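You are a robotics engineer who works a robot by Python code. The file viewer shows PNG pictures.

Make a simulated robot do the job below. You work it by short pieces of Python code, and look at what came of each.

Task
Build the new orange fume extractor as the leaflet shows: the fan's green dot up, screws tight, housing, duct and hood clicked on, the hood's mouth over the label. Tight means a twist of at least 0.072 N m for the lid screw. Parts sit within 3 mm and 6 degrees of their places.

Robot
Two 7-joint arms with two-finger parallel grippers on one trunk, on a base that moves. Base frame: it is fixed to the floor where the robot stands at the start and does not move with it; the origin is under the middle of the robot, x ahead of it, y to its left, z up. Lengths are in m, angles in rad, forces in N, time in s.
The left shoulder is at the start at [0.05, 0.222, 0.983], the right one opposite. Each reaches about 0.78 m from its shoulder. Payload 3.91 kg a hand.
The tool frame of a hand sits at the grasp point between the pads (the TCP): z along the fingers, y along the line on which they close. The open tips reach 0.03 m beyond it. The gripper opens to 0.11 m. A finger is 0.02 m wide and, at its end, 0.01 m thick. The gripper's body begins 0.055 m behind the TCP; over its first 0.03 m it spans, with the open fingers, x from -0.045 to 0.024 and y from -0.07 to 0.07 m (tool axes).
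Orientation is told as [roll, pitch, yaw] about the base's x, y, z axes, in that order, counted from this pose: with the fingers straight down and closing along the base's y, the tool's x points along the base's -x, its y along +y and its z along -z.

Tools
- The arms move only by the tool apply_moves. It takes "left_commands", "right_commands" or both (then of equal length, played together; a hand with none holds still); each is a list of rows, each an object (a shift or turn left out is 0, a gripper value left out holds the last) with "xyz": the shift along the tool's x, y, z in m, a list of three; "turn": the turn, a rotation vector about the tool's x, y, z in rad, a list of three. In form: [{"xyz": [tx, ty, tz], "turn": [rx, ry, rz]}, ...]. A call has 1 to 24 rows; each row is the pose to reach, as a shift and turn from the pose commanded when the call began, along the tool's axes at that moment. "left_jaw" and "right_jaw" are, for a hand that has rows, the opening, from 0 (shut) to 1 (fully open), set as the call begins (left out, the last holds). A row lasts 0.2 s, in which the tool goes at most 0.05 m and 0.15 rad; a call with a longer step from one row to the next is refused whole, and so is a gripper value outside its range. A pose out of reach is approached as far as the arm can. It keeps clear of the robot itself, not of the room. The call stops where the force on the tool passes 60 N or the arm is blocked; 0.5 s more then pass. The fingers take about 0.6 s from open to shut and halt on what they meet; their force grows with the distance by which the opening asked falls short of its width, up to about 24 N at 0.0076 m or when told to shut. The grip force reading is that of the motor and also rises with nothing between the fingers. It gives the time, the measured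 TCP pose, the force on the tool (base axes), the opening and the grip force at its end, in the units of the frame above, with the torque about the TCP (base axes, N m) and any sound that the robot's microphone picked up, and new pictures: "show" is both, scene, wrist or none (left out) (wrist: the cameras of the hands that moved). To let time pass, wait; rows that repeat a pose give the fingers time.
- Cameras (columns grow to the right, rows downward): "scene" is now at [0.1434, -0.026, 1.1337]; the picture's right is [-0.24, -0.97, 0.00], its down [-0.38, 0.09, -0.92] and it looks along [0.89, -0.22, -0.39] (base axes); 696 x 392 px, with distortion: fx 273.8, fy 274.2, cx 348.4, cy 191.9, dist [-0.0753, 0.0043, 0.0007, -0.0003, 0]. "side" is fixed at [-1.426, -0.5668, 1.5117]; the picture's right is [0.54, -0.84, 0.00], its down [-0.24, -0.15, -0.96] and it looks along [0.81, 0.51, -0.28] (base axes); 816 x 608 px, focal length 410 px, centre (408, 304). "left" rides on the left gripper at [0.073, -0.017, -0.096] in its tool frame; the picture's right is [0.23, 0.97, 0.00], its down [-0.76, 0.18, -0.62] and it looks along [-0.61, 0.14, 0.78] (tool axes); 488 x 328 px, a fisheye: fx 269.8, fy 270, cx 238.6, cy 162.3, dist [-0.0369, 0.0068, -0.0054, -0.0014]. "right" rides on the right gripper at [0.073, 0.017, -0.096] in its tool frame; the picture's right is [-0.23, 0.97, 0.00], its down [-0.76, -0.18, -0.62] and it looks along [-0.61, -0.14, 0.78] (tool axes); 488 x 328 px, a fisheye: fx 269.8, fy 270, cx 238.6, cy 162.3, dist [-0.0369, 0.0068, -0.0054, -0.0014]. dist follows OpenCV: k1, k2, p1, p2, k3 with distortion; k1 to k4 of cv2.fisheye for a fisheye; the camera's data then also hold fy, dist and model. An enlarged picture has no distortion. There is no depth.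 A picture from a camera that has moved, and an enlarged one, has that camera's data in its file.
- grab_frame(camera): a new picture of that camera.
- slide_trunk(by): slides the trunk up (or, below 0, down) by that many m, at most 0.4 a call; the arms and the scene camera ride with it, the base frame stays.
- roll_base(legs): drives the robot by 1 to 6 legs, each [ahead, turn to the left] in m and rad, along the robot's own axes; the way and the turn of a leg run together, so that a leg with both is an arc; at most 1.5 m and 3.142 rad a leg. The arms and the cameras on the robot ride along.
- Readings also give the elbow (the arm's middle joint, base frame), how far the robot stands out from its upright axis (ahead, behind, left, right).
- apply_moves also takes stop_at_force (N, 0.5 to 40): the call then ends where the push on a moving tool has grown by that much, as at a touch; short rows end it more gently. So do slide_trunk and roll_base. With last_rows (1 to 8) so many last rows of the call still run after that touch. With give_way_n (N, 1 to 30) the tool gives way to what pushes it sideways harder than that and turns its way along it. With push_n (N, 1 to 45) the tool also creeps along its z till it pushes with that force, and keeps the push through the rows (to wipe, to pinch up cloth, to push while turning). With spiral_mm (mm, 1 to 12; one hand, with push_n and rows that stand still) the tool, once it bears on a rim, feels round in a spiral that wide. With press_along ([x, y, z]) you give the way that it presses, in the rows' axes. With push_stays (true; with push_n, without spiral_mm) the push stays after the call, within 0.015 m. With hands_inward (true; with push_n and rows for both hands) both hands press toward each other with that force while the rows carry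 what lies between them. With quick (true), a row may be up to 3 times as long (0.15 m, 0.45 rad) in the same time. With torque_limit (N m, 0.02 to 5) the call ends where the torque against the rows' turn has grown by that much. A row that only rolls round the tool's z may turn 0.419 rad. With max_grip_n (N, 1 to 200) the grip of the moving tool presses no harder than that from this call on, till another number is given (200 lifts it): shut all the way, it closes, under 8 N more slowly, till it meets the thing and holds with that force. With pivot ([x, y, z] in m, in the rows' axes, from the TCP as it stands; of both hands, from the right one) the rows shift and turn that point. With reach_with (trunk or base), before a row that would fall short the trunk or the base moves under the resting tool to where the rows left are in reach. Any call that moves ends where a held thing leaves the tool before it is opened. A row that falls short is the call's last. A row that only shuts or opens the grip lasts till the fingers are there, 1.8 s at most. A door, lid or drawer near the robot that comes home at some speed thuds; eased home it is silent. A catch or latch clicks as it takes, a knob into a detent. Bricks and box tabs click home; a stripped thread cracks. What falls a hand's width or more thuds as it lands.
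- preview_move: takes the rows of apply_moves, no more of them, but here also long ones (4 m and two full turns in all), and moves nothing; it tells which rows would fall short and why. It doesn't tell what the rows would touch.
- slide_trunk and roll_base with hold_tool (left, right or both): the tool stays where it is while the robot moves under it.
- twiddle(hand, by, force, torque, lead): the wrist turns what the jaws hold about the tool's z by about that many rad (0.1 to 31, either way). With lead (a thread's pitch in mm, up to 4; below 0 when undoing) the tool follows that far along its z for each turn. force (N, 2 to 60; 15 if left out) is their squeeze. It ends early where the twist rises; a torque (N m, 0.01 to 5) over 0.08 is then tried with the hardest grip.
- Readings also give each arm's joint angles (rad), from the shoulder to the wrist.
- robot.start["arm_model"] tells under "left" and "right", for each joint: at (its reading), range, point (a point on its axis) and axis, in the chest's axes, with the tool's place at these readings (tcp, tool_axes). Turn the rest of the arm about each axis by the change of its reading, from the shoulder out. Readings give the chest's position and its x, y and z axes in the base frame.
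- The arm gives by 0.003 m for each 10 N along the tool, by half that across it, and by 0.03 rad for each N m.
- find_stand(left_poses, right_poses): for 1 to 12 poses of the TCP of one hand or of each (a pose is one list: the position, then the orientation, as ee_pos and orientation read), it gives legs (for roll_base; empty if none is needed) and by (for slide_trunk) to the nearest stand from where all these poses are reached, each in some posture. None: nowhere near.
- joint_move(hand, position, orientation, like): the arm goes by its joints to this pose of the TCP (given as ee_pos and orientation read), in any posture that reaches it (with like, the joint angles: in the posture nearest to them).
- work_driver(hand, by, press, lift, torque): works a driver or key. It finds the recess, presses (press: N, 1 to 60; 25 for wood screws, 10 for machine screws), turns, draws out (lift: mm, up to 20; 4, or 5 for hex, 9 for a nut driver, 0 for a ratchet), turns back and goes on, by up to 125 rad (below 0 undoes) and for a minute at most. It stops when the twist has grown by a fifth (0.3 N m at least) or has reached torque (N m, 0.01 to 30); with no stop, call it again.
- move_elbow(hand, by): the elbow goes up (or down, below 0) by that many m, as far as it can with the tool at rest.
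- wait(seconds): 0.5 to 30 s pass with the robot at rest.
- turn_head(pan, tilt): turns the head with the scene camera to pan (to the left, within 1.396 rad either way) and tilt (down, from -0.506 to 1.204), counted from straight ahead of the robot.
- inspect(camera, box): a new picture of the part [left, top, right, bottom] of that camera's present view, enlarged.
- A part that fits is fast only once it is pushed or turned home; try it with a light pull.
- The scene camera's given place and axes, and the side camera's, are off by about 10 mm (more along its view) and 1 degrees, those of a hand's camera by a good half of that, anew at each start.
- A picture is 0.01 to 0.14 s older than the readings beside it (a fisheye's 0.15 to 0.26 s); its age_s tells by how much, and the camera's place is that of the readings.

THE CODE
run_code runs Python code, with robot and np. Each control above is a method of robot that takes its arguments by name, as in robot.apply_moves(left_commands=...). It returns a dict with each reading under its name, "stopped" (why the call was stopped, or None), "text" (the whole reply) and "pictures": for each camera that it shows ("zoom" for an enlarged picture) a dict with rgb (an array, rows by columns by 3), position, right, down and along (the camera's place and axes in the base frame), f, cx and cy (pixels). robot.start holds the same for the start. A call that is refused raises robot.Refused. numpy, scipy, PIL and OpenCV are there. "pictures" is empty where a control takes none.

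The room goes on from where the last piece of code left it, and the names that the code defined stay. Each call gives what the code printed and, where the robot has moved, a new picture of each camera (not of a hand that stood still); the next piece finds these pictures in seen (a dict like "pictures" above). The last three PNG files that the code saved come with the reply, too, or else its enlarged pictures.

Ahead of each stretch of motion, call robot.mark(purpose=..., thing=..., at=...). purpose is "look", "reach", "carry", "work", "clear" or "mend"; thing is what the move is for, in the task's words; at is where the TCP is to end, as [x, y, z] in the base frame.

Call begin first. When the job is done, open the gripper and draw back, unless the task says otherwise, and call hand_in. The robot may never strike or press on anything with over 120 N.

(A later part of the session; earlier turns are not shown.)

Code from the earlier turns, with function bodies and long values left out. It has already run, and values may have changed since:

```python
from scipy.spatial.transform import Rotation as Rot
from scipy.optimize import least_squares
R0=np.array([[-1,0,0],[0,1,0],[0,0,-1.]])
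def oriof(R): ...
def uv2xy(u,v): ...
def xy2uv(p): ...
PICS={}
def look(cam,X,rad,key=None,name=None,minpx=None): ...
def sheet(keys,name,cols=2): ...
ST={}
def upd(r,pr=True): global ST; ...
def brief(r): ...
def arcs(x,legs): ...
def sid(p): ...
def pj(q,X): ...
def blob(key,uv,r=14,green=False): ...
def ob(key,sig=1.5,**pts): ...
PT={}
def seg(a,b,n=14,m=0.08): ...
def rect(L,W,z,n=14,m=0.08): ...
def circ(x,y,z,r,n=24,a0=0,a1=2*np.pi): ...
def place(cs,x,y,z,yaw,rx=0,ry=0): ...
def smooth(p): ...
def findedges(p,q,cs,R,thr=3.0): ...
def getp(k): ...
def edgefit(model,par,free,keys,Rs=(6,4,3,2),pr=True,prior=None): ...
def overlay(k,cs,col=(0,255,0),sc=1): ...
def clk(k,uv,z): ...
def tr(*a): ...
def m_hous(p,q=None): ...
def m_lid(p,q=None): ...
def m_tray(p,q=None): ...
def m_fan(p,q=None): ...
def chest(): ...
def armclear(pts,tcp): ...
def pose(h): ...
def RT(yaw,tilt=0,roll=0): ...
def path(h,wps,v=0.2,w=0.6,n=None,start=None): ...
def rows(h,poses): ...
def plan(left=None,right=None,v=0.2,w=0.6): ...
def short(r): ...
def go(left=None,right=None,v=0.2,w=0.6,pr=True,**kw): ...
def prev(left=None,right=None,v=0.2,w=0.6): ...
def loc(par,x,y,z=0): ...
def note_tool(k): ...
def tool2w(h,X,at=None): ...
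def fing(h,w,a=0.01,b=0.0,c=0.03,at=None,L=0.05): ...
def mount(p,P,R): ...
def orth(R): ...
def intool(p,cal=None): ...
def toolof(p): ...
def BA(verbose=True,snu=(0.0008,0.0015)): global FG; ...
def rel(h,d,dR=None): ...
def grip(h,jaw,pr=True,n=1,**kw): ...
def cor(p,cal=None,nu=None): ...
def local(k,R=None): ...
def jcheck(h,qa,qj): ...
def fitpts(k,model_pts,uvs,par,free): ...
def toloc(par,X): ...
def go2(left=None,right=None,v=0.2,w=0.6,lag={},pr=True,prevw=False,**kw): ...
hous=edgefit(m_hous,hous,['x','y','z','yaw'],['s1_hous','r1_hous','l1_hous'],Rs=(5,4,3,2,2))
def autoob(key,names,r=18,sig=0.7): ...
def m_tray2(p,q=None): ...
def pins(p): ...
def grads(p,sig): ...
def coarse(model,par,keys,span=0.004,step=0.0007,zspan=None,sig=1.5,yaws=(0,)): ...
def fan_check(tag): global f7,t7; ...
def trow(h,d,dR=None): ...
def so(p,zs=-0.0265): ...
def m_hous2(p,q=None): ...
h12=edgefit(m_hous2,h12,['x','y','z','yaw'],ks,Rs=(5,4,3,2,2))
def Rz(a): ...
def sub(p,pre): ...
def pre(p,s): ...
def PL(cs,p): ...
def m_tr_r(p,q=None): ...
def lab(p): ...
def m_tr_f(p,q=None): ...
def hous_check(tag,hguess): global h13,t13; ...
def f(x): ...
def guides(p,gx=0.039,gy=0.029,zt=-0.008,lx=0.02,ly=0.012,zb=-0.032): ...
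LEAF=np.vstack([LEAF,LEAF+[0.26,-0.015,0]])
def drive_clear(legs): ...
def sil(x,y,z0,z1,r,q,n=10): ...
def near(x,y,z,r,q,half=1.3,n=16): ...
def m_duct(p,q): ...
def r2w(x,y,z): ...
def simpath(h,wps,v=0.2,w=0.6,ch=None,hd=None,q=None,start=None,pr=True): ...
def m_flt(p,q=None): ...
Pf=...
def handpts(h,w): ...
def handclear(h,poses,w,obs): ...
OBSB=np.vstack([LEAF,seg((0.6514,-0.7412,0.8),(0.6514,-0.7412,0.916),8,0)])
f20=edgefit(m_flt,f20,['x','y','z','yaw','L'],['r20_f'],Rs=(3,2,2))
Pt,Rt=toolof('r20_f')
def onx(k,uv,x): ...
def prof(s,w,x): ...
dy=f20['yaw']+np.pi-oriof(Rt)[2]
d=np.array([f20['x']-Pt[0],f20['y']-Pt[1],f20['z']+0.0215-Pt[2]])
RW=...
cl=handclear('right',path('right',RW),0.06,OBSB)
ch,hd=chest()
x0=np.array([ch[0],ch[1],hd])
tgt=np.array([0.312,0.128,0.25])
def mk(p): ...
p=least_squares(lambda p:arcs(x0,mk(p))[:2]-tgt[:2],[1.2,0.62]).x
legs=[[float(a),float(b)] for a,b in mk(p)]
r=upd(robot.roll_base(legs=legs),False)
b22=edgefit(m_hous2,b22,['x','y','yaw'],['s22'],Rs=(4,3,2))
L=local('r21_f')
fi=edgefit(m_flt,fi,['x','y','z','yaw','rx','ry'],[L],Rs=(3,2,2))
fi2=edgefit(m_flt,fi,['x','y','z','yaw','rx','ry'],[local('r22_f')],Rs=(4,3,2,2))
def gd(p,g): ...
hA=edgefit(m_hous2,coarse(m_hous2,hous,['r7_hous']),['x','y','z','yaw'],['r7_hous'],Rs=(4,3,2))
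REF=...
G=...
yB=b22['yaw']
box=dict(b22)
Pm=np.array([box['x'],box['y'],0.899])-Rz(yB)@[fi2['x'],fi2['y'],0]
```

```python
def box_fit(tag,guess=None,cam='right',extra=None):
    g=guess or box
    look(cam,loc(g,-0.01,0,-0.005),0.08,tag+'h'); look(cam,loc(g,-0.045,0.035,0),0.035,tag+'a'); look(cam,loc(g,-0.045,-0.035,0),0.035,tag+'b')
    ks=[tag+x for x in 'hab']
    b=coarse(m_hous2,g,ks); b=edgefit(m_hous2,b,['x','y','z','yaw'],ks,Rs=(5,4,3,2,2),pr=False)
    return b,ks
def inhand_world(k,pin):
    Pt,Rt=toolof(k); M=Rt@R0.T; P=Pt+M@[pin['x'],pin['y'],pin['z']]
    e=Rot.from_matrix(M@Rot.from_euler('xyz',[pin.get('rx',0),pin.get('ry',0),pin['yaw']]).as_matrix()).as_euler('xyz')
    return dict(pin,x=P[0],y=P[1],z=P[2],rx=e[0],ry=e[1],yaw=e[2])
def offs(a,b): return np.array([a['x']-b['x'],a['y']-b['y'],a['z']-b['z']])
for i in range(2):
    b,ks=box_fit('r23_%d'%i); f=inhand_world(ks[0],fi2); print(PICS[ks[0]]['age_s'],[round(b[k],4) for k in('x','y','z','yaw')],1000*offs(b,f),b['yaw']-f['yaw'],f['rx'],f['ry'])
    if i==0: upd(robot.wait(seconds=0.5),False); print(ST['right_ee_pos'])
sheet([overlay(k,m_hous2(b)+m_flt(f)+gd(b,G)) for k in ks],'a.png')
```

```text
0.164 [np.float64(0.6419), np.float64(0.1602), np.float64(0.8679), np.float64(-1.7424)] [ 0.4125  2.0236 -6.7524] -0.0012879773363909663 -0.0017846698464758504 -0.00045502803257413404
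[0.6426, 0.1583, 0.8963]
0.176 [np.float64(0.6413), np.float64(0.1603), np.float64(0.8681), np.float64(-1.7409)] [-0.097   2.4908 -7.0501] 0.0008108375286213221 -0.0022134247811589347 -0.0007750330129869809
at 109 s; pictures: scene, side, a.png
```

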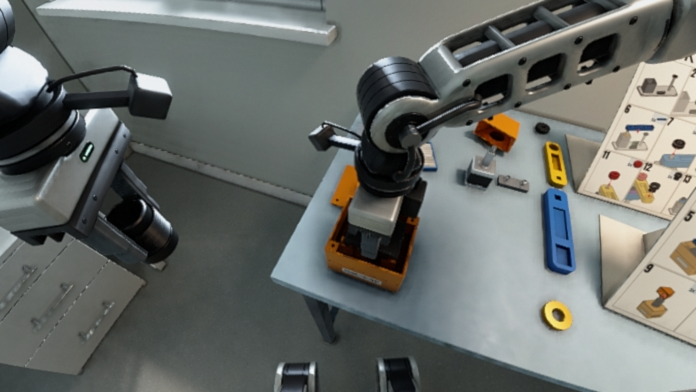

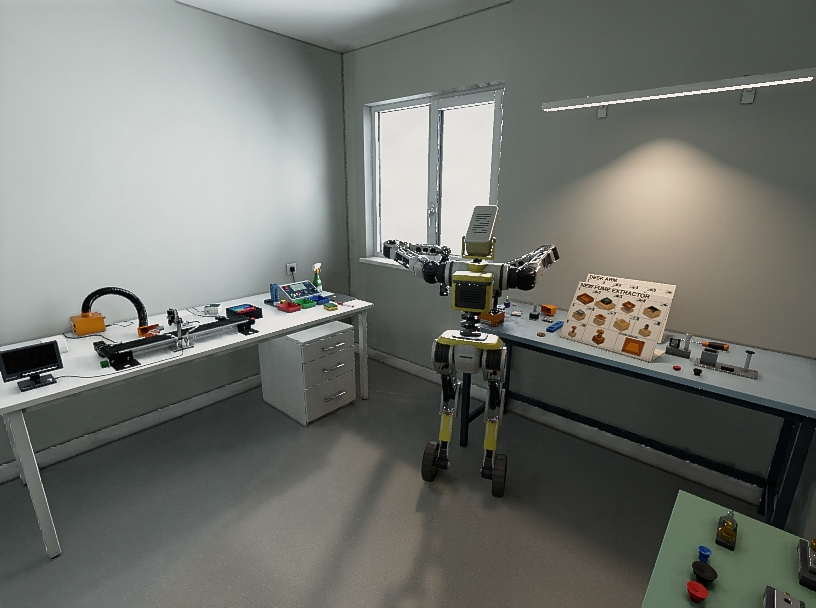

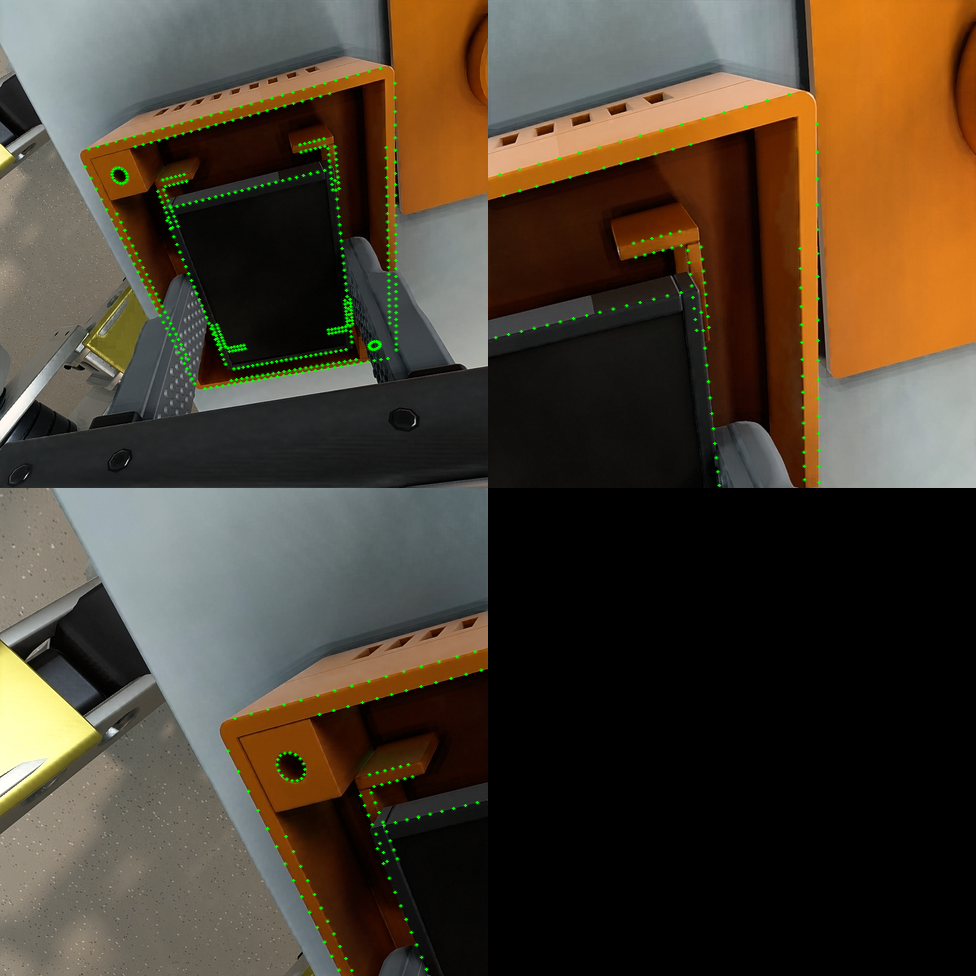

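```python
d=offs(b,f)
rw=[trow('right',[d[0]*0.6,d[1]*0.6,0.0005]),trow('right',[d[0],d[1],0.0005])]+[trow('right',[d[0],d[1],-z]) for z in(0.0,0.002,0.005,0.009,0.013,0.017,0.021,0.024,0.027,0.030)]
r=upd(robot.apply_moves(right_commands=rw,stop_at_force=4),False); short(r)
b,ks=box_fit('r24_'); f=inhand_world(ks[0],fi2); print(1000*offs(b,f),b['yaw']-f['yaw'],f['rx'],f['ry'])
sheet([overlay(k,m_flt(f)) for k in ks[:2]],'a.png')
```

```text
t 111.2 stopped: stopped in row 6 (right hand): the force on the tool changed by as much as was asked; the commanded pose now lies on the row's line, as far along as the tool got
  > right joints allow a turn about the tool's z of: [2.967, -3.491]
  > stops so far: 2
  > stopped in row 6 (right hand): the force on the tool changed by as much as was asked; the commanded pose now lies on the row's line, as far along as the tool got
  left [0.5368, 0.4017, 1.0027] [0.01, -0.002, 1.934] F [-0.3, 0.1, 0.0] T [0.01, -0.01, -0.01] w 0.0461 g 24.1 
     q [2.211, 1.114, -1.915, 2.456, -1.208, 1.517, -0.161] el [0.3769, 0.6402, 1.2045]
  right [0.6429, 0.1631, 0.8952] [-0.002, 0.0, -1.74] F [-0.2, -0.1, 0.1] T [0.04, -0.02, 0.0] w 0.0569 g 23.4 
     q [1.864, 0.377, -1.977, 2.108, -1.473, 1.182, 0.489] el [0.7089, -0.0954, 1.1907]
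  chest [0.3209, 0.1335, 1.1176]
[-1.8879 -3.1034 -5.9159] 0.002143381101220365 -0.0018279613360205893 0.002300996765438379
at 111 s; pictures: scene, right, side, a.png
```

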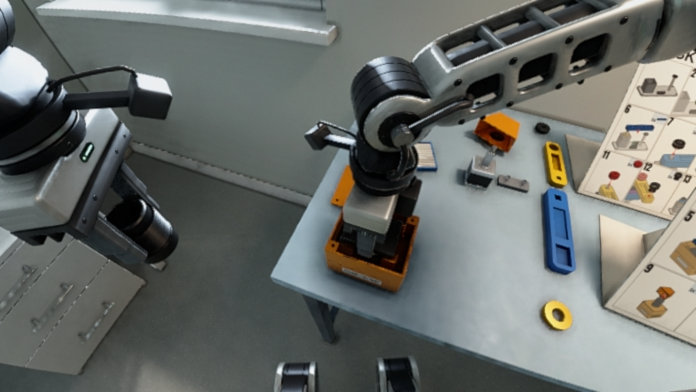

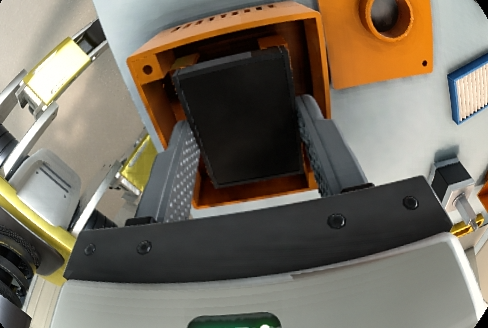

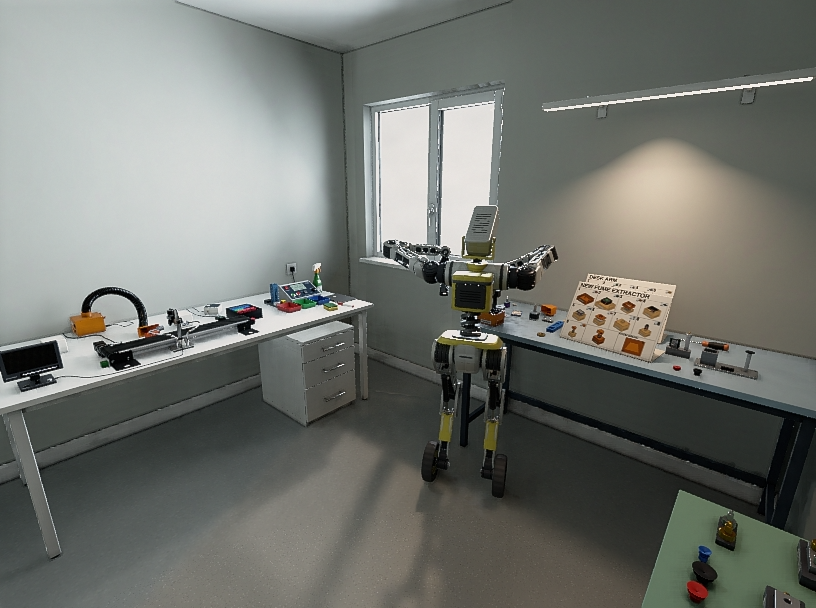

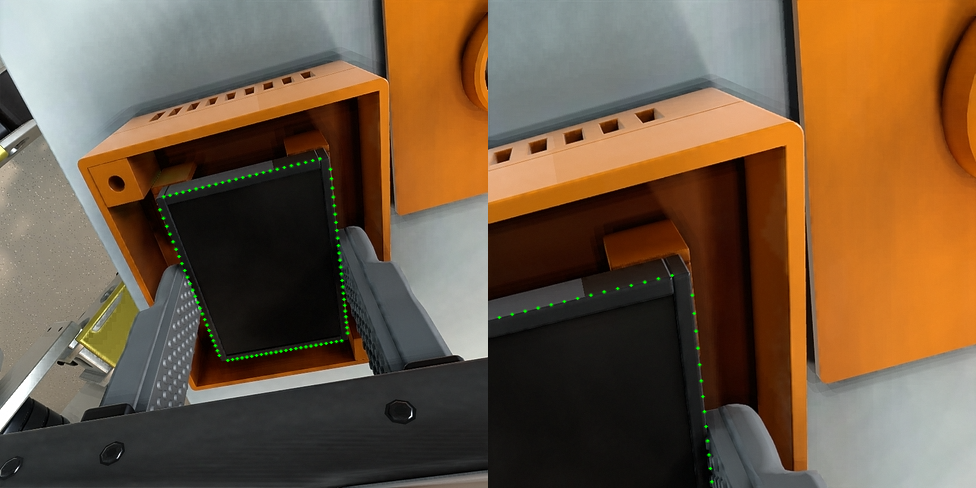

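```python
LOG=[]
def meas(tag,pin):
    b,ks=box_fit(tag); f=inhand_world(ks[0],pin); o=offs(b,f)
    print(tag,'off',(1000*o).round(2),'dyaw',round(b['yaw']-f['yaw'],4),'tilt',round(f['rx'],4),round(f['ry'],4),'box',[round(float(b[k]),4) for k in 'xyz'],'read',ST['right_ee_pos'])
    return b,f,o,ks
o0=offs(b,f); d=np.array([o0[0],o0[1],0.001])
rw=[trow('right',d*[0.5,0.5,1])]+[trow('right',d)]*3
r=upd(robot.apply_moves(right_commands=rw),False); short(r)
b,f,o,ks=meas('r25_',fi2); print('cmd',1000*d,'done',1000*(o0-o))
```

```text
t 112.0 stopped: None
  > right joints allow a turn about the tool's z of: [2.967, -3.491]
  > stops so far: 2
  left [0.5369, 0.4017, 1.0028] [0.01, -0.002, 1.934] F [0.4, 0.0, -0.5] T [0.0, 0.02, 0.03] w 0.0461 g 24.3 
     q [2.211, 1.114, -1.916, 2.456, -1.208, 1.517, -0.161] el [0.3769, 0.6402, 1.2045]
  right [0.64, 0.1599, 0.8969] [-0.004, 0.0, -1.74] F [0.5, 0.6, -0.2] T [0.04, 0.01, 0.0] w 0.0569 g 24.5 
     q [1.869, 0.384, -1.977, 2.128, -1.477, 1.182, 0.501] el [0.7108, -0.0972, 1.1939]
  chest [0.3209, 0.1335, 1.1177]
r25_ off [ 2.12  0.39 -6.77] dyaw 0.0015 tilt -0.0017 0.0009 box [0.6422, 0.1613, 0.8682] read [0.64, 0.1599, 0.8969]
cmd [-1.8879 -3.1034  1.    ] done [-4.0054 -3.4888  0.8581]
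at 112 s; pictures: scene, right, side, 350_zoom.png, 352_zoom.png, 354_zoom.png
```

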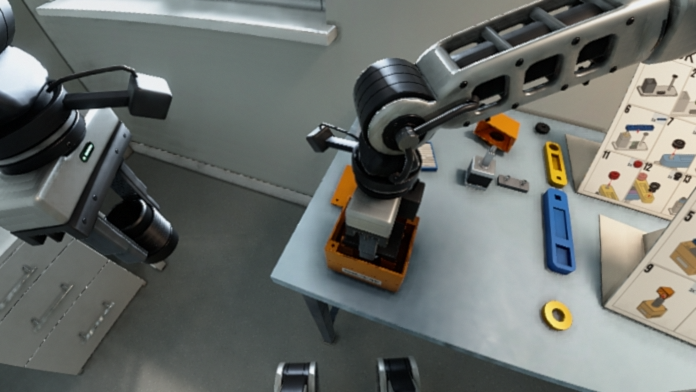

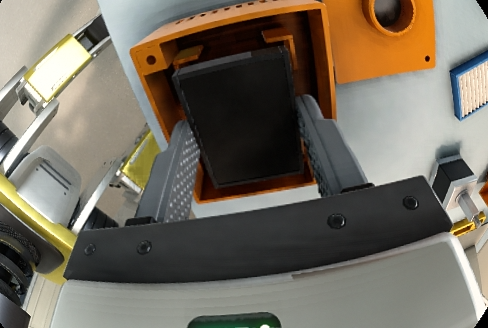

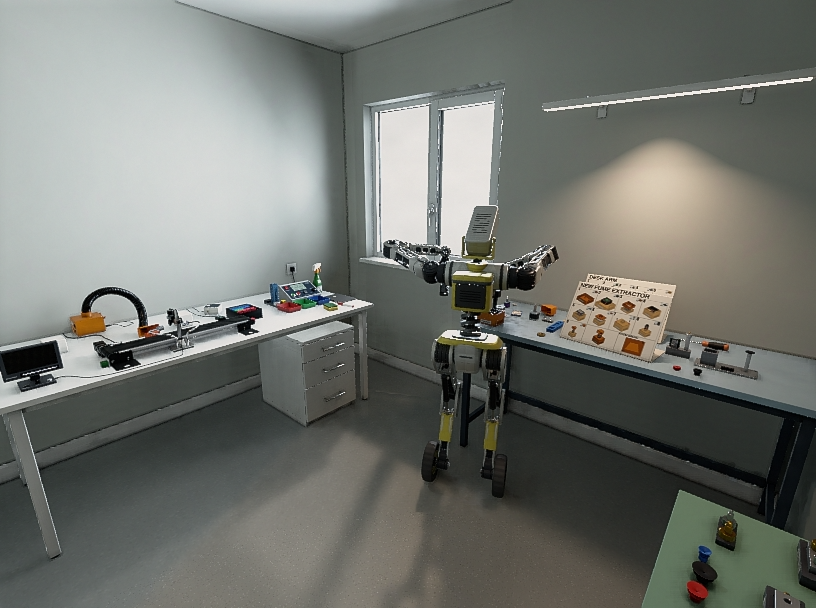

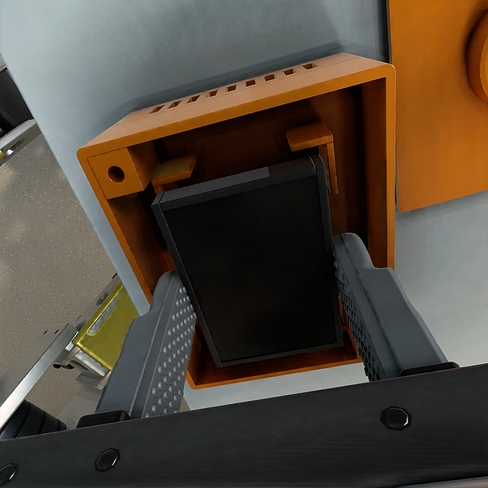

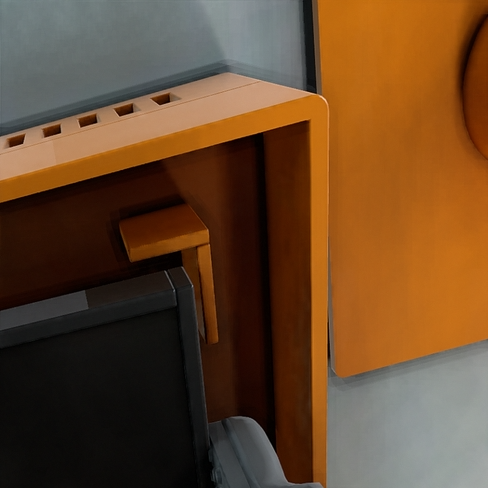

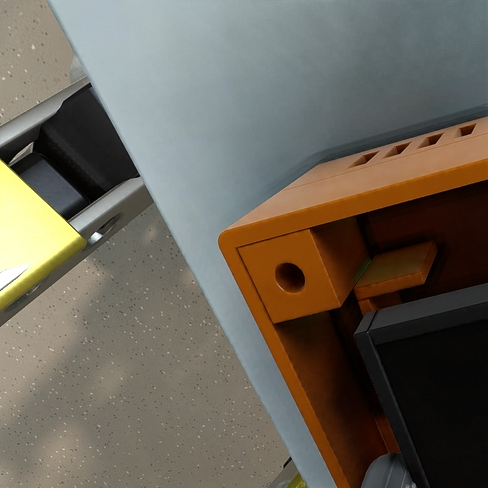

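```python
robot.mark(purpose='work',thing='black filter',at=[box['x'],box['y'],0.870])
d=np.array([0.002,0.0006,0])
rw=[trow('right',d*a) for a in(0.3,0.55,0.75,0.9,1)]+[trow('right',d)]*10
r=upd(robot.apply_moves(right_commands=rw,push_n=3),False); short(r)
b,f,o,ks=meas('r26_',fi2)
sheet([overlay(k,m_flt(f)) for k in ks[:2]],'a.png')
```

```text
t 115.3 stopped: None
  > right joints allow a turn about the tool's z of: [2.443, -3.491]
  > stops so far: 2
  left [0.5368, 0.4017, 1.0027] [0.01, -0.002, 1.934] F [-0.2, 0.7, -0.1] T [-0.03, -0.02, 0.01] w 0.0461 g 24.2 
     q [2.211, 1.114, -1.916, 2.456, -1.208, 1.517, -0.161] el [0.3769, 0.6402, 1.2045]
  right [0.6417, 0.1606, 0.882] [-0.004, 0.0, -1.74] F [0.1, -0.2, 0.3] T [0.02, 0.03, 0.0] w 0.0569 g 23.9 
     q [1.836, 0.375, -2.004, 2.11, -1.517, 1.161, 0.504] el [0.7126, -0.0976, 1.1879]
  chest [0.3209, 0.1335, 1.1177]
r26_ off [-2.58 -0.4   4.59] dyaw 0.0019 tilt -0.0046 0.0012 box [0.6399, 0.161, 0.8655] read [0.6417, 0.1606, 0.882]
at 115 s; pictures: scene, right, side, a.png
```

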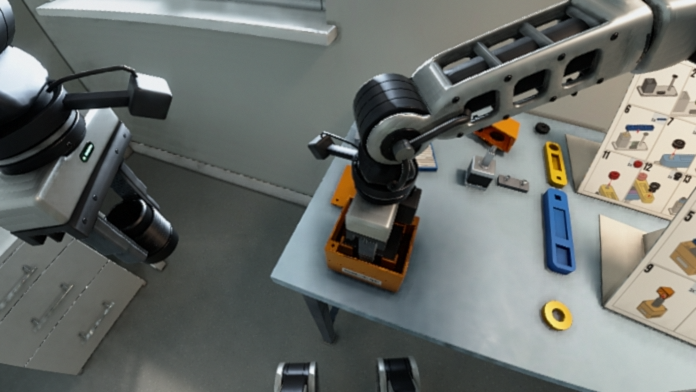

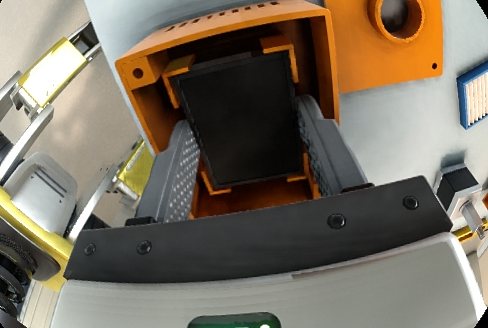

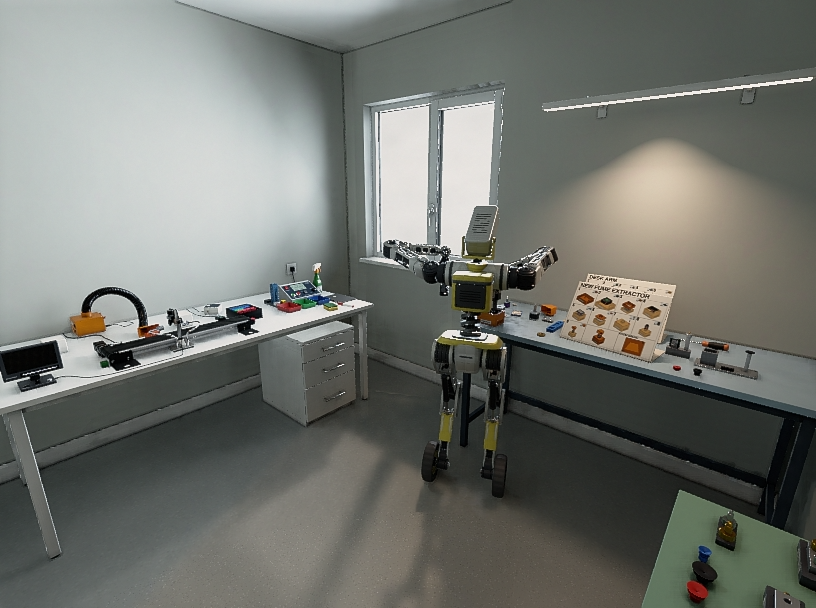

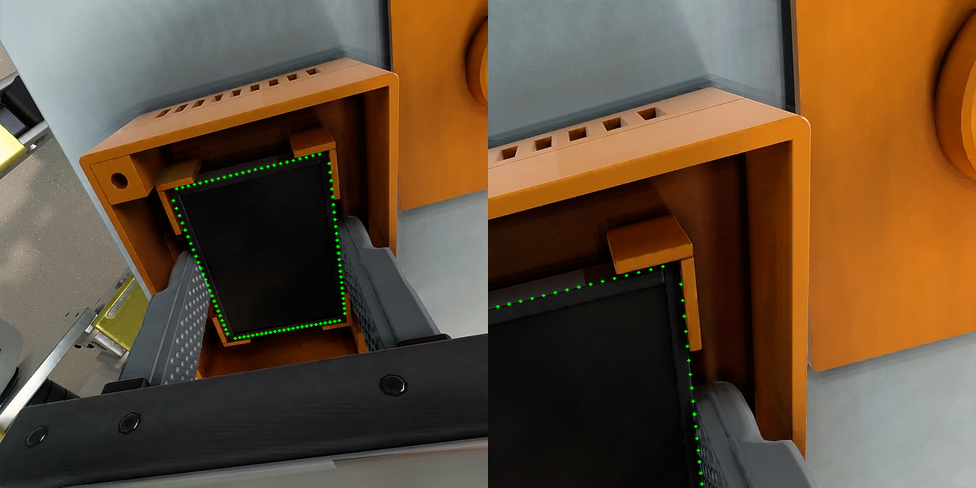

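```python
def box_fit(tag,guess=None,cam='right'):
    g=guess or box
    look(cam,loc(g,-0.01,0,-0.005),0.08,tag+'h'); look(cam,loc(g,-0.045,0.035,0),0.035,tag+'a'); look(cam,loc(g,-0.045,-0.035,0),0.035,tag+'b')
    ks=[tag+x for x in 'hab']
    def mm(p,q=None): return m_hous2(p)+PL([circ(-p['hx'],-p['hy'],0,p['hr'],48)],p)
    b=coarse(mm,g,ks,span=0.003,step=0.0005,zspan=0.0015); b=edgefit(mm,b,['x','y','z','yaw'],ks,Rs=(5,4,3,2,2),pr=False)
    return b,ks
r=go(right=[rel('right',[0,0,-0.016])],v=0.02,stop_at_force=4)
b,f,o,ks=meas('r27_',fi2)
sheet([overlay(k,m_flt(f)+m_hous2(b)) for k in ks[:2]],'a.png')
```

```text
t 116.8 stopped: stopped in row 5 (right hand): the force on the tool changed by as much as was asked; the commanded pose now lies on the row's line, as far along as the tool got
  > right joints allow a turn about the tool's z of: [2.443, -3.491]
  > stops so far: 2
  > stopped in row 5 (right hand): the force on the tool changed by as much as was asked; the commanded pose now lies on the row's line, as far along as the tool got
  left [0.5368, 0.4017, 1.0027] [0.01, -0.002, 1.934] F [0.3, -0.6, -0.7] T [0.01, 0.03, 0.01] w 0.0461 g 23.9 
     q [2.211, 1.114, -1.915, 2.456, -1.208, 1.517, -0.161] el [0.3769, 0.6402, 1.2045]
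  right [0.6417, 0.1621, 0.8733] [-0.004, -0.002, -1.74] F [-0.2, 0.3, 0.2] T [-0.02, 0.0, 0.01] w 0.0569 g 23.6 
     q [1.815, 0.368, -2.018, 2.103, -1.543, 1.15, 0.511] el [0.712, -0.0937, 1.1772]
  chest [0.3209, 0.1335, 1.1176]
r27_ off [-0.63 -0.55 17.83] dyaw 0.0007 tilt -0.0017 0.0021 box [0.642, 0.1617, 0.8672] read [0.6417, 0.1621, 0.8733]
at 117 s; pictures: scene, right, side, a.png
```

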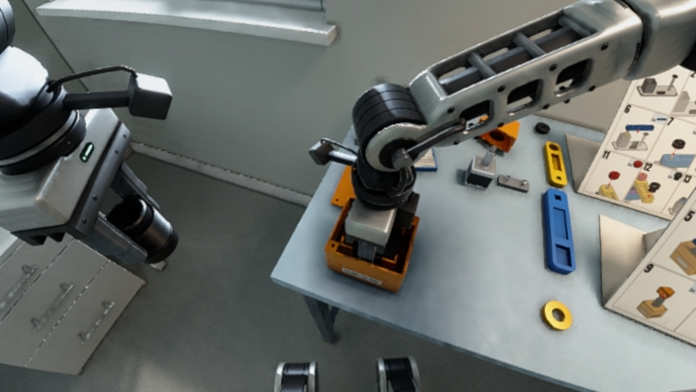

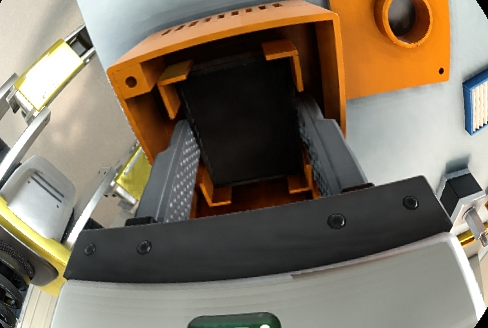

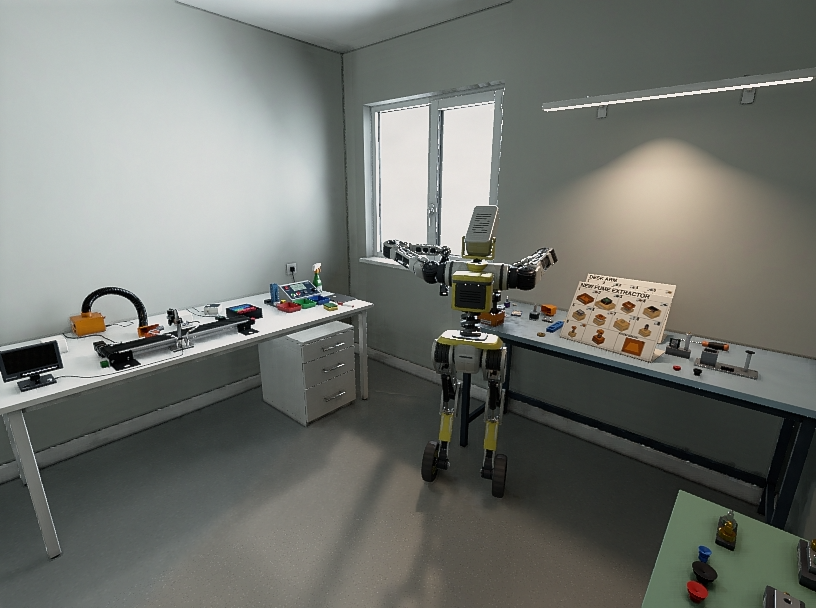

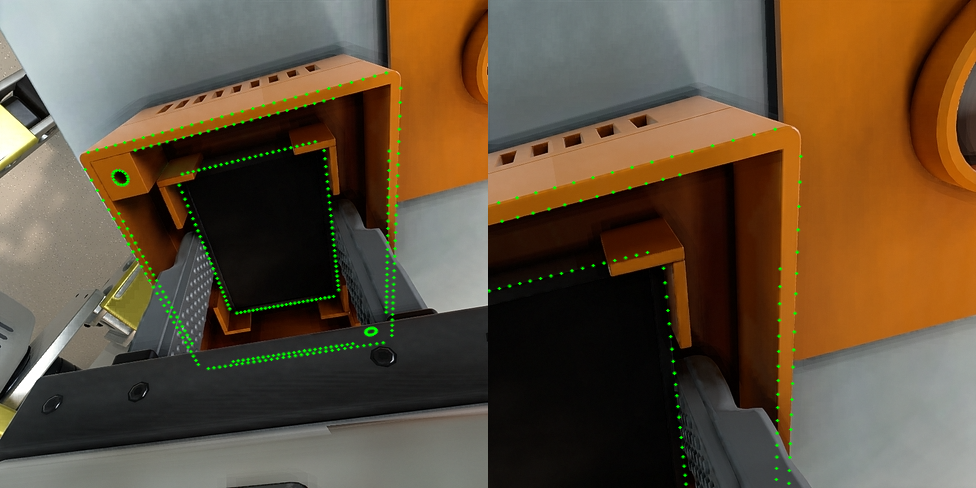

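```python
def mfloor(g,q):
    p=REF[id(q['rgb'])]; c=Rot.from_euler('z',-p['yaw']).apply(q['position']-[p['x'],p['y'],p['z']]); a=np.arctan2(c[1],c[0])
    return PL([circ(0,0,g['zb'],g['r'],30,a-1.3,a+1.3),circ(0,0,g['zb'],g['r'],30,a+np.pi-1.2,a+np.pi+1.2)],p)
REF[id(PICS['s1_hous']['rgb'])]=edgefit(m_hous2,hous,['x','y','yaw'],['s1_hous'],Rs=(4,3,2),pr=False)
for z0 in(-0.032,-0.030):
    g=edgefit(mfloor,dict(zb=z0,r=0.024),['zb','r'],['r12_hous','r7_hous','s22','s16','s1_hous'],Rs=(4,3,2,2))
a=overlay('s22',lambda q:mfloor(g,q),sc=2)[250:600,500:950]; b_=overlay('r12_hous',lambda q:mfloor(g,q),sc=2)[300:650,300:750]
for t in(0.012,):
    mt=lambda p,q:PL([seg((-fi['L']/2,-0.026,-p['t']),(-fi['L']/2,0.026,-p['t']),20)],fi)
    print(edgefit(mt,dict(t=t),['t'],[local('r21_f')],Rs=(8,5,3)))
sheet([a,b_],'a.png')
```

```text
{'zb': -0.0326, 'r': 0.0246} n 293 med 0.42
{'zb': -0.0297, 'r': 0.0242} n 260 med 0.37
{'t': 0.0115} n 20 med 0.03
{'t': np.float64(0.011512483720768218)}
at 117 s; pictures: a.png
```

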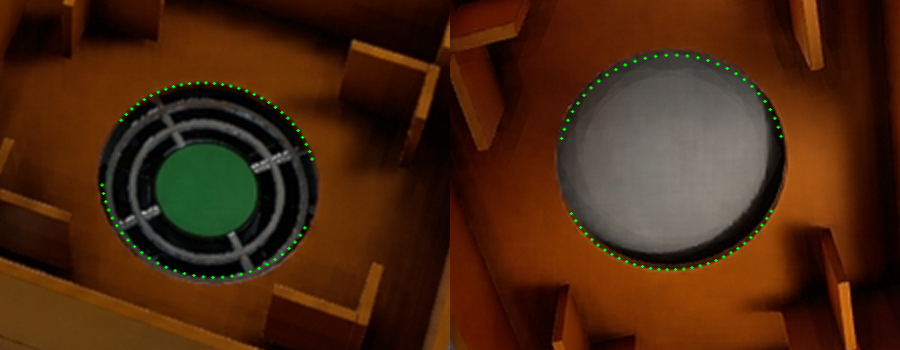

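```python
r=upd(robot.apply_moves(right_commands=[trow('right',[-0.0003,-0.0003,0])]*7,push_n=5),False); short(r)
b,f,o,ks=meas('r28_',fi2)
sheet([overlay(k,m_flt(f)+m_hous2(b)) for k in ks[:2]],'a.png')
```

```text
t 118.3 stopped: None
  > right joints allow a turn about the tool's z of: [2.443, -3.491]
  > stops so far: 2
  left [0.5367, 0.4017, 1.0027] [0.005, -0.002, 1.935] F [-0.1, -0.1, -0.2] T [-0.02, 0.04, 0.0] w 0.0461 g 23.9 
     q [2.211, 1.114, -1.916, 2.456, -1.21, 1.517, -0.161] el [0.3769, 0.6402, 1.2045]
  right [0.6418, 0.1622, 0.8733] [-0.002, -0.002, -1.74] F [-0.2, -0.5, 5.1] T [-0.1, 0.04, -0.02] w 0.0569 g 24.0 
     q [1.815, 0.367, -2.018, 2.101, -1.543, 1.152, 0.511] el [0.712, -0.0937, 1.1772]
  chest [0.3207, 0.1334, 1.1177]
r28_ off [-0.64 -0.57 17.88] dyaw 0.0013 tilt -0.0014 0.0011 box [0.642, 0.1617, 0.8672] read [0.6418, 0.1622, 0.8733]
at 118 s; pictures: scene, side, a.png
```

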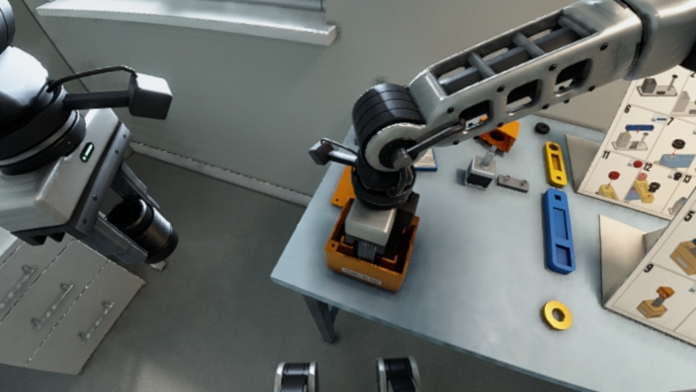

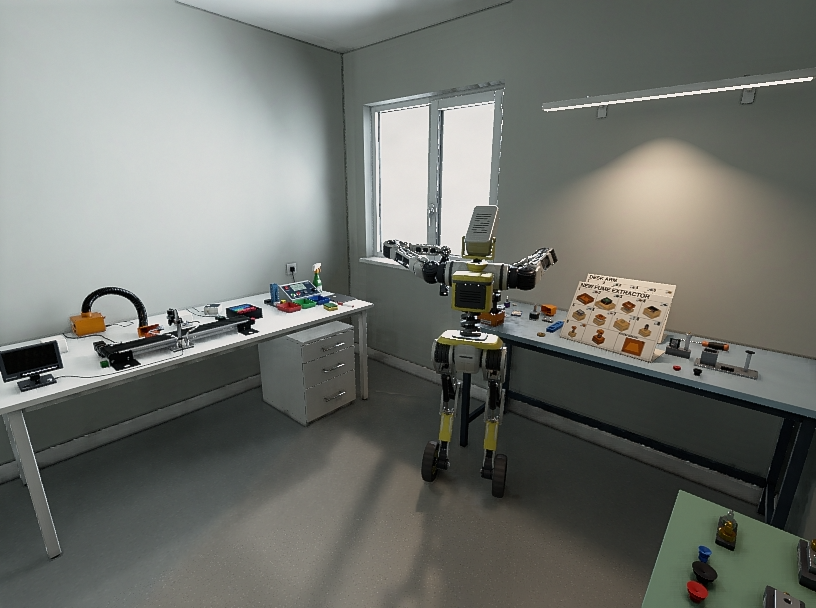

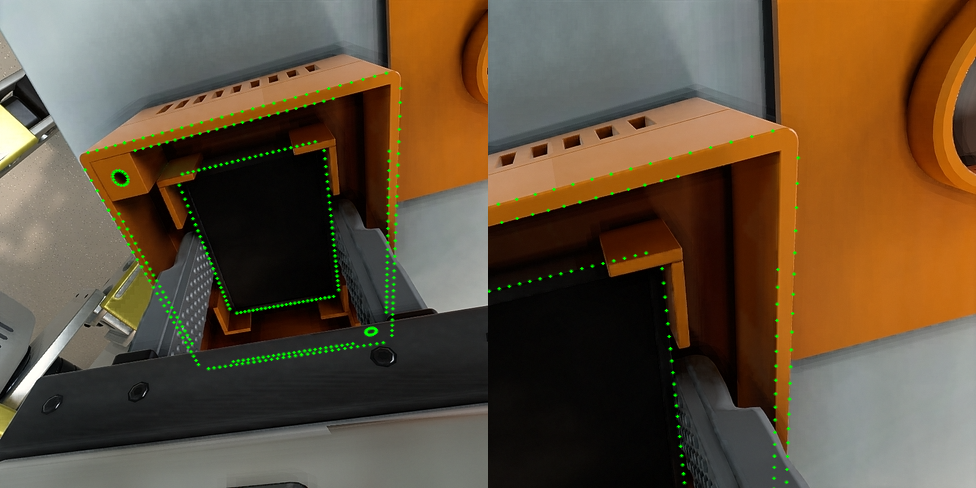

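```python
def fl(p,zb): return PL([seg((0.055,-0.045,zb),(0.055,0.03,zb),12),seg((-0.05,0.047,zb),(0.04,0.047,zb),12),seg((0.0395,-0.029,zb),(0.0395,-0.018,zb),4,0),seg((0.0395,0.029,zb),(0.0395,0.018,zb),4,0),seg((-0.039,0.0295,zb),(-0.022,0.0295,zb),5,0),seg((0.039,0.0295,zb),(0.022,0.0295,zb),5,0)],p)
def gam(im,g=0.55): return (255*(im/255.)**g).astype(np.uint8)
ims=[]
for zb in(-0.030,-0.032):
    ims.append(gam(overlay('r12_hous',fl(h12,zb),sc=3)[750:1230,500:1230])); ims.append(gam(overlay('s16',fl(box,zb),sc=3)[200:680,700:1430]))
sheet(ims,'a.png')
```

```text
at 118 s; pictures: a.png
```

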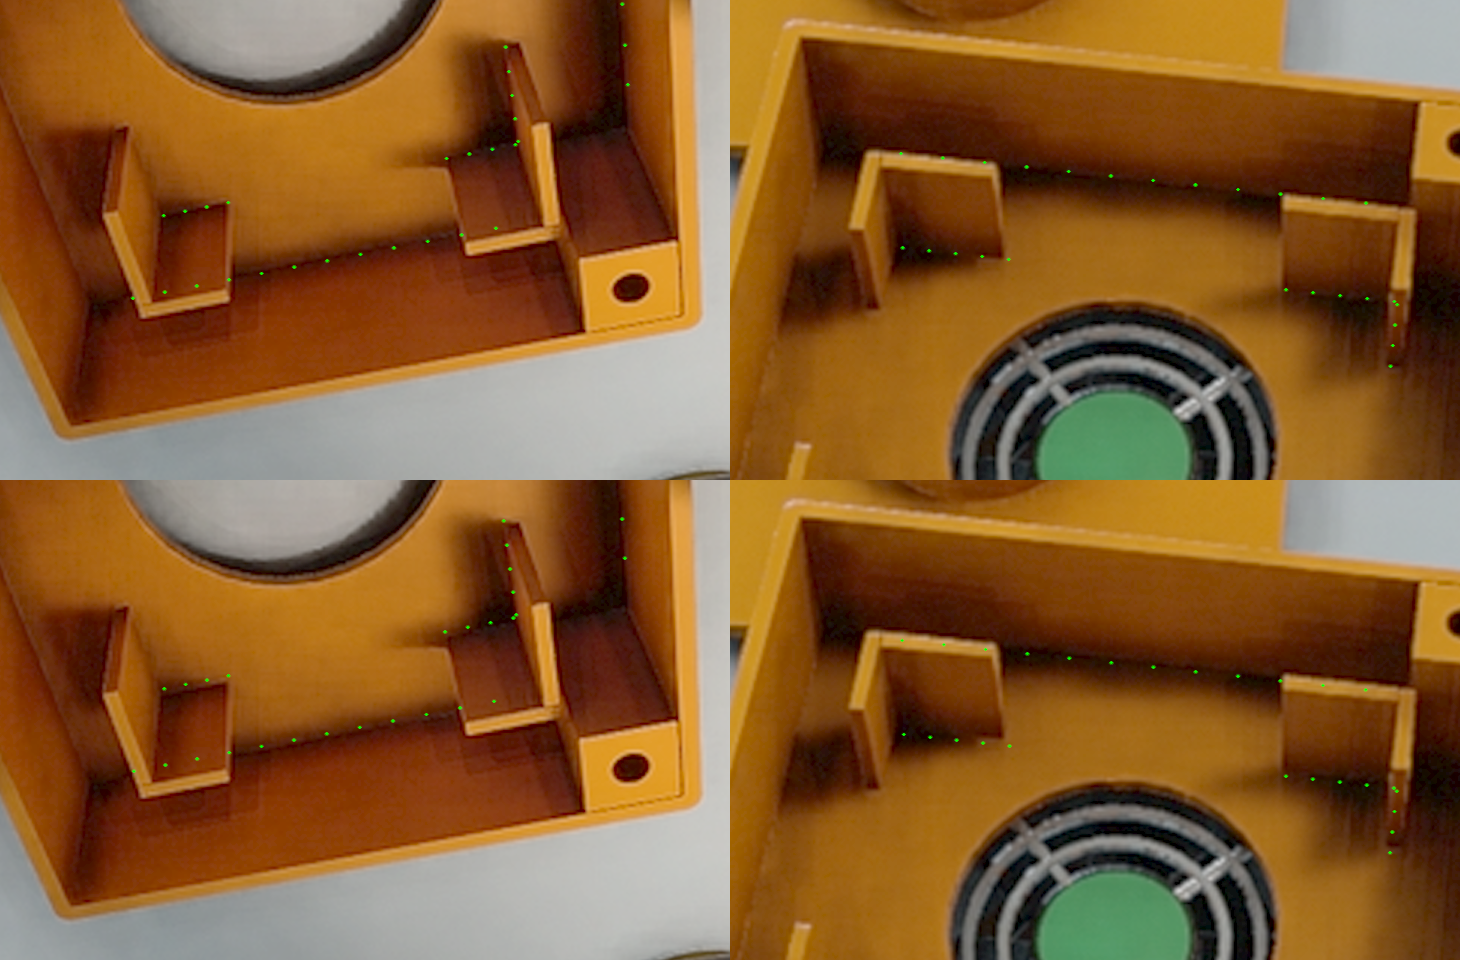

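```python
C=np.array([PT[n] for n in('PFL','PFR','PBR','PBL')]); hp=dict(zip('xyz',C.mean(0))); d=C[3]-C[0]+C[2]-C[1]; hp.update(yaw=np.arctan2(d[1],d[0]),L=0.0768,W=0.057,rx=0,ry=0); print(hp)
OBSA=np.vstack([LEAF,seg((0.8364,-0.0254,0.8),(0.8364,-0.0254,0.891),8,0)])
yP=hp['yaw']-np.pi; Pp=np.array([hp['x'],hp['y'],hp['z']+0.0215])
Pr=pose('right')[0]
RW=[(Pr+[0,0,0.05],None),([0.72,0.14,0.945],RT(-2.15)),(Pp+[-0.01,0.003,0.075],RT(yP)),(Pp+[0,0,0.035],RT(yP))]
cl=handclear('right',path('right',RW+[(Pp,None)]),0.075,OBSA); print(cl); simpath('right',RW+[(Pp,None)])
if cl.min()>0.025:
    robot.mark(purpose='clear',thing='black filter',at=(Pr+[0,0,0.05]).tolist())
    grip('right',0.56,pr=False)
    robot.mark(purpose='reach',thing='blue filter',at=Pp.tolist())
    a=plan(right=RW); a['right_commands']+=a['right_commands'][-1:]
    r=upd(robot.apply_moves(**a),False); short(r)
    look('right',[hp['x'],hp['y'],hp['z']],0.055,'r29_p'); look('scene',loc(box,0,0,-0.015),0.085,'s29')
    sheet([overlay('r29_p',m_flt(hp)),'s29'],'a.png')
```

```text
{'x': np.float64(0.8782360057013778), 'y': np.float64(0.08854046392111942), 'z': np.float64(0.8093786573947531), 'yaw': np.float64(0.177215448493), 'L': 0.0768, 'W': 0.057, 'rx': 0, 'ry': 0}
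[0.198 0.206 0.205 0.194 0.177 0.156 0.137 0.118 0.102 0.088 0.08  0.076 0.071 0.06  0.042 0.039]
[[ 0.     0.204 -0.38   1.194  0.207  0.489]
 [ 0.     0.201 -0.386  1.206  0.212  0.47 ]
 [ 0.     0.2   -0.391  1.21   0.212  0.525]
 [ 0.     0.2   -0.402  1.212  0.207  0.545]
 [ 0.     0.2   -0.413  1.211  0.2    0.549]
 [ 0.     0.2   -0.421  1.209  0.195  0.567]
 [ 0.     0.2   -0.425  1.207  0.19   0.6  ]
 [ 0.     0.201 -0.428  1.203  0.186  0.631]
 [ 0.     0.203 -0.429  1.199  0.181  0.662]
 [ 0.     0.204 -0.428  1.194  0.177  0.696]
 [ 0.     0.206 -0.424  1.188  0.174  0.735]
 [ 0.     0.208 -0.42   1.182  0.171  0.782]
 [ 0.     0.209 -0.416  1.175  0.169  0.837]
 [ 0.     0.212 -0.41   1.161  0.163  0.814]
 [ 0.     0.214 -0.405  1.146  0.157  0.807]
 [ 0.     0.215 -0.4    1.134  0.154  0.804]]
t 122.9 stopped: None
  > right joints allow a turn about the tool's z of: [2.269, -3.84]
  > stops so far: 2
  left [0.5368, 0.4017, 1.0028] [0.005, -0.002, 1.935] F [-0.7, -0.2, -0.9] T [-0.01, -0.01, 0.01] w 0.0461 g 24.3 
     q [2.21, 1.114, -1.918, 2.456, -1.213, 1.515, -0.161] el [0.3792, 0.6408, 1.2024]
  right [0.8778, 0.0874, 0.8619] [-0.001, 0.002, -2.964] F [-0.2, 0.2, 0.2] T [-0.02, -0.02, -0.04] w 0.0618 g 0.1 
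     q [1.712, 0.492, -2.044, 1.316, -1.335, 1.213, 0.81] el [0.7124, -0.1278, 1.1472]
  chest [0.3214, 0.1332, 1.1209]
at 123 s; pictures: scene, right, side, a.png
```

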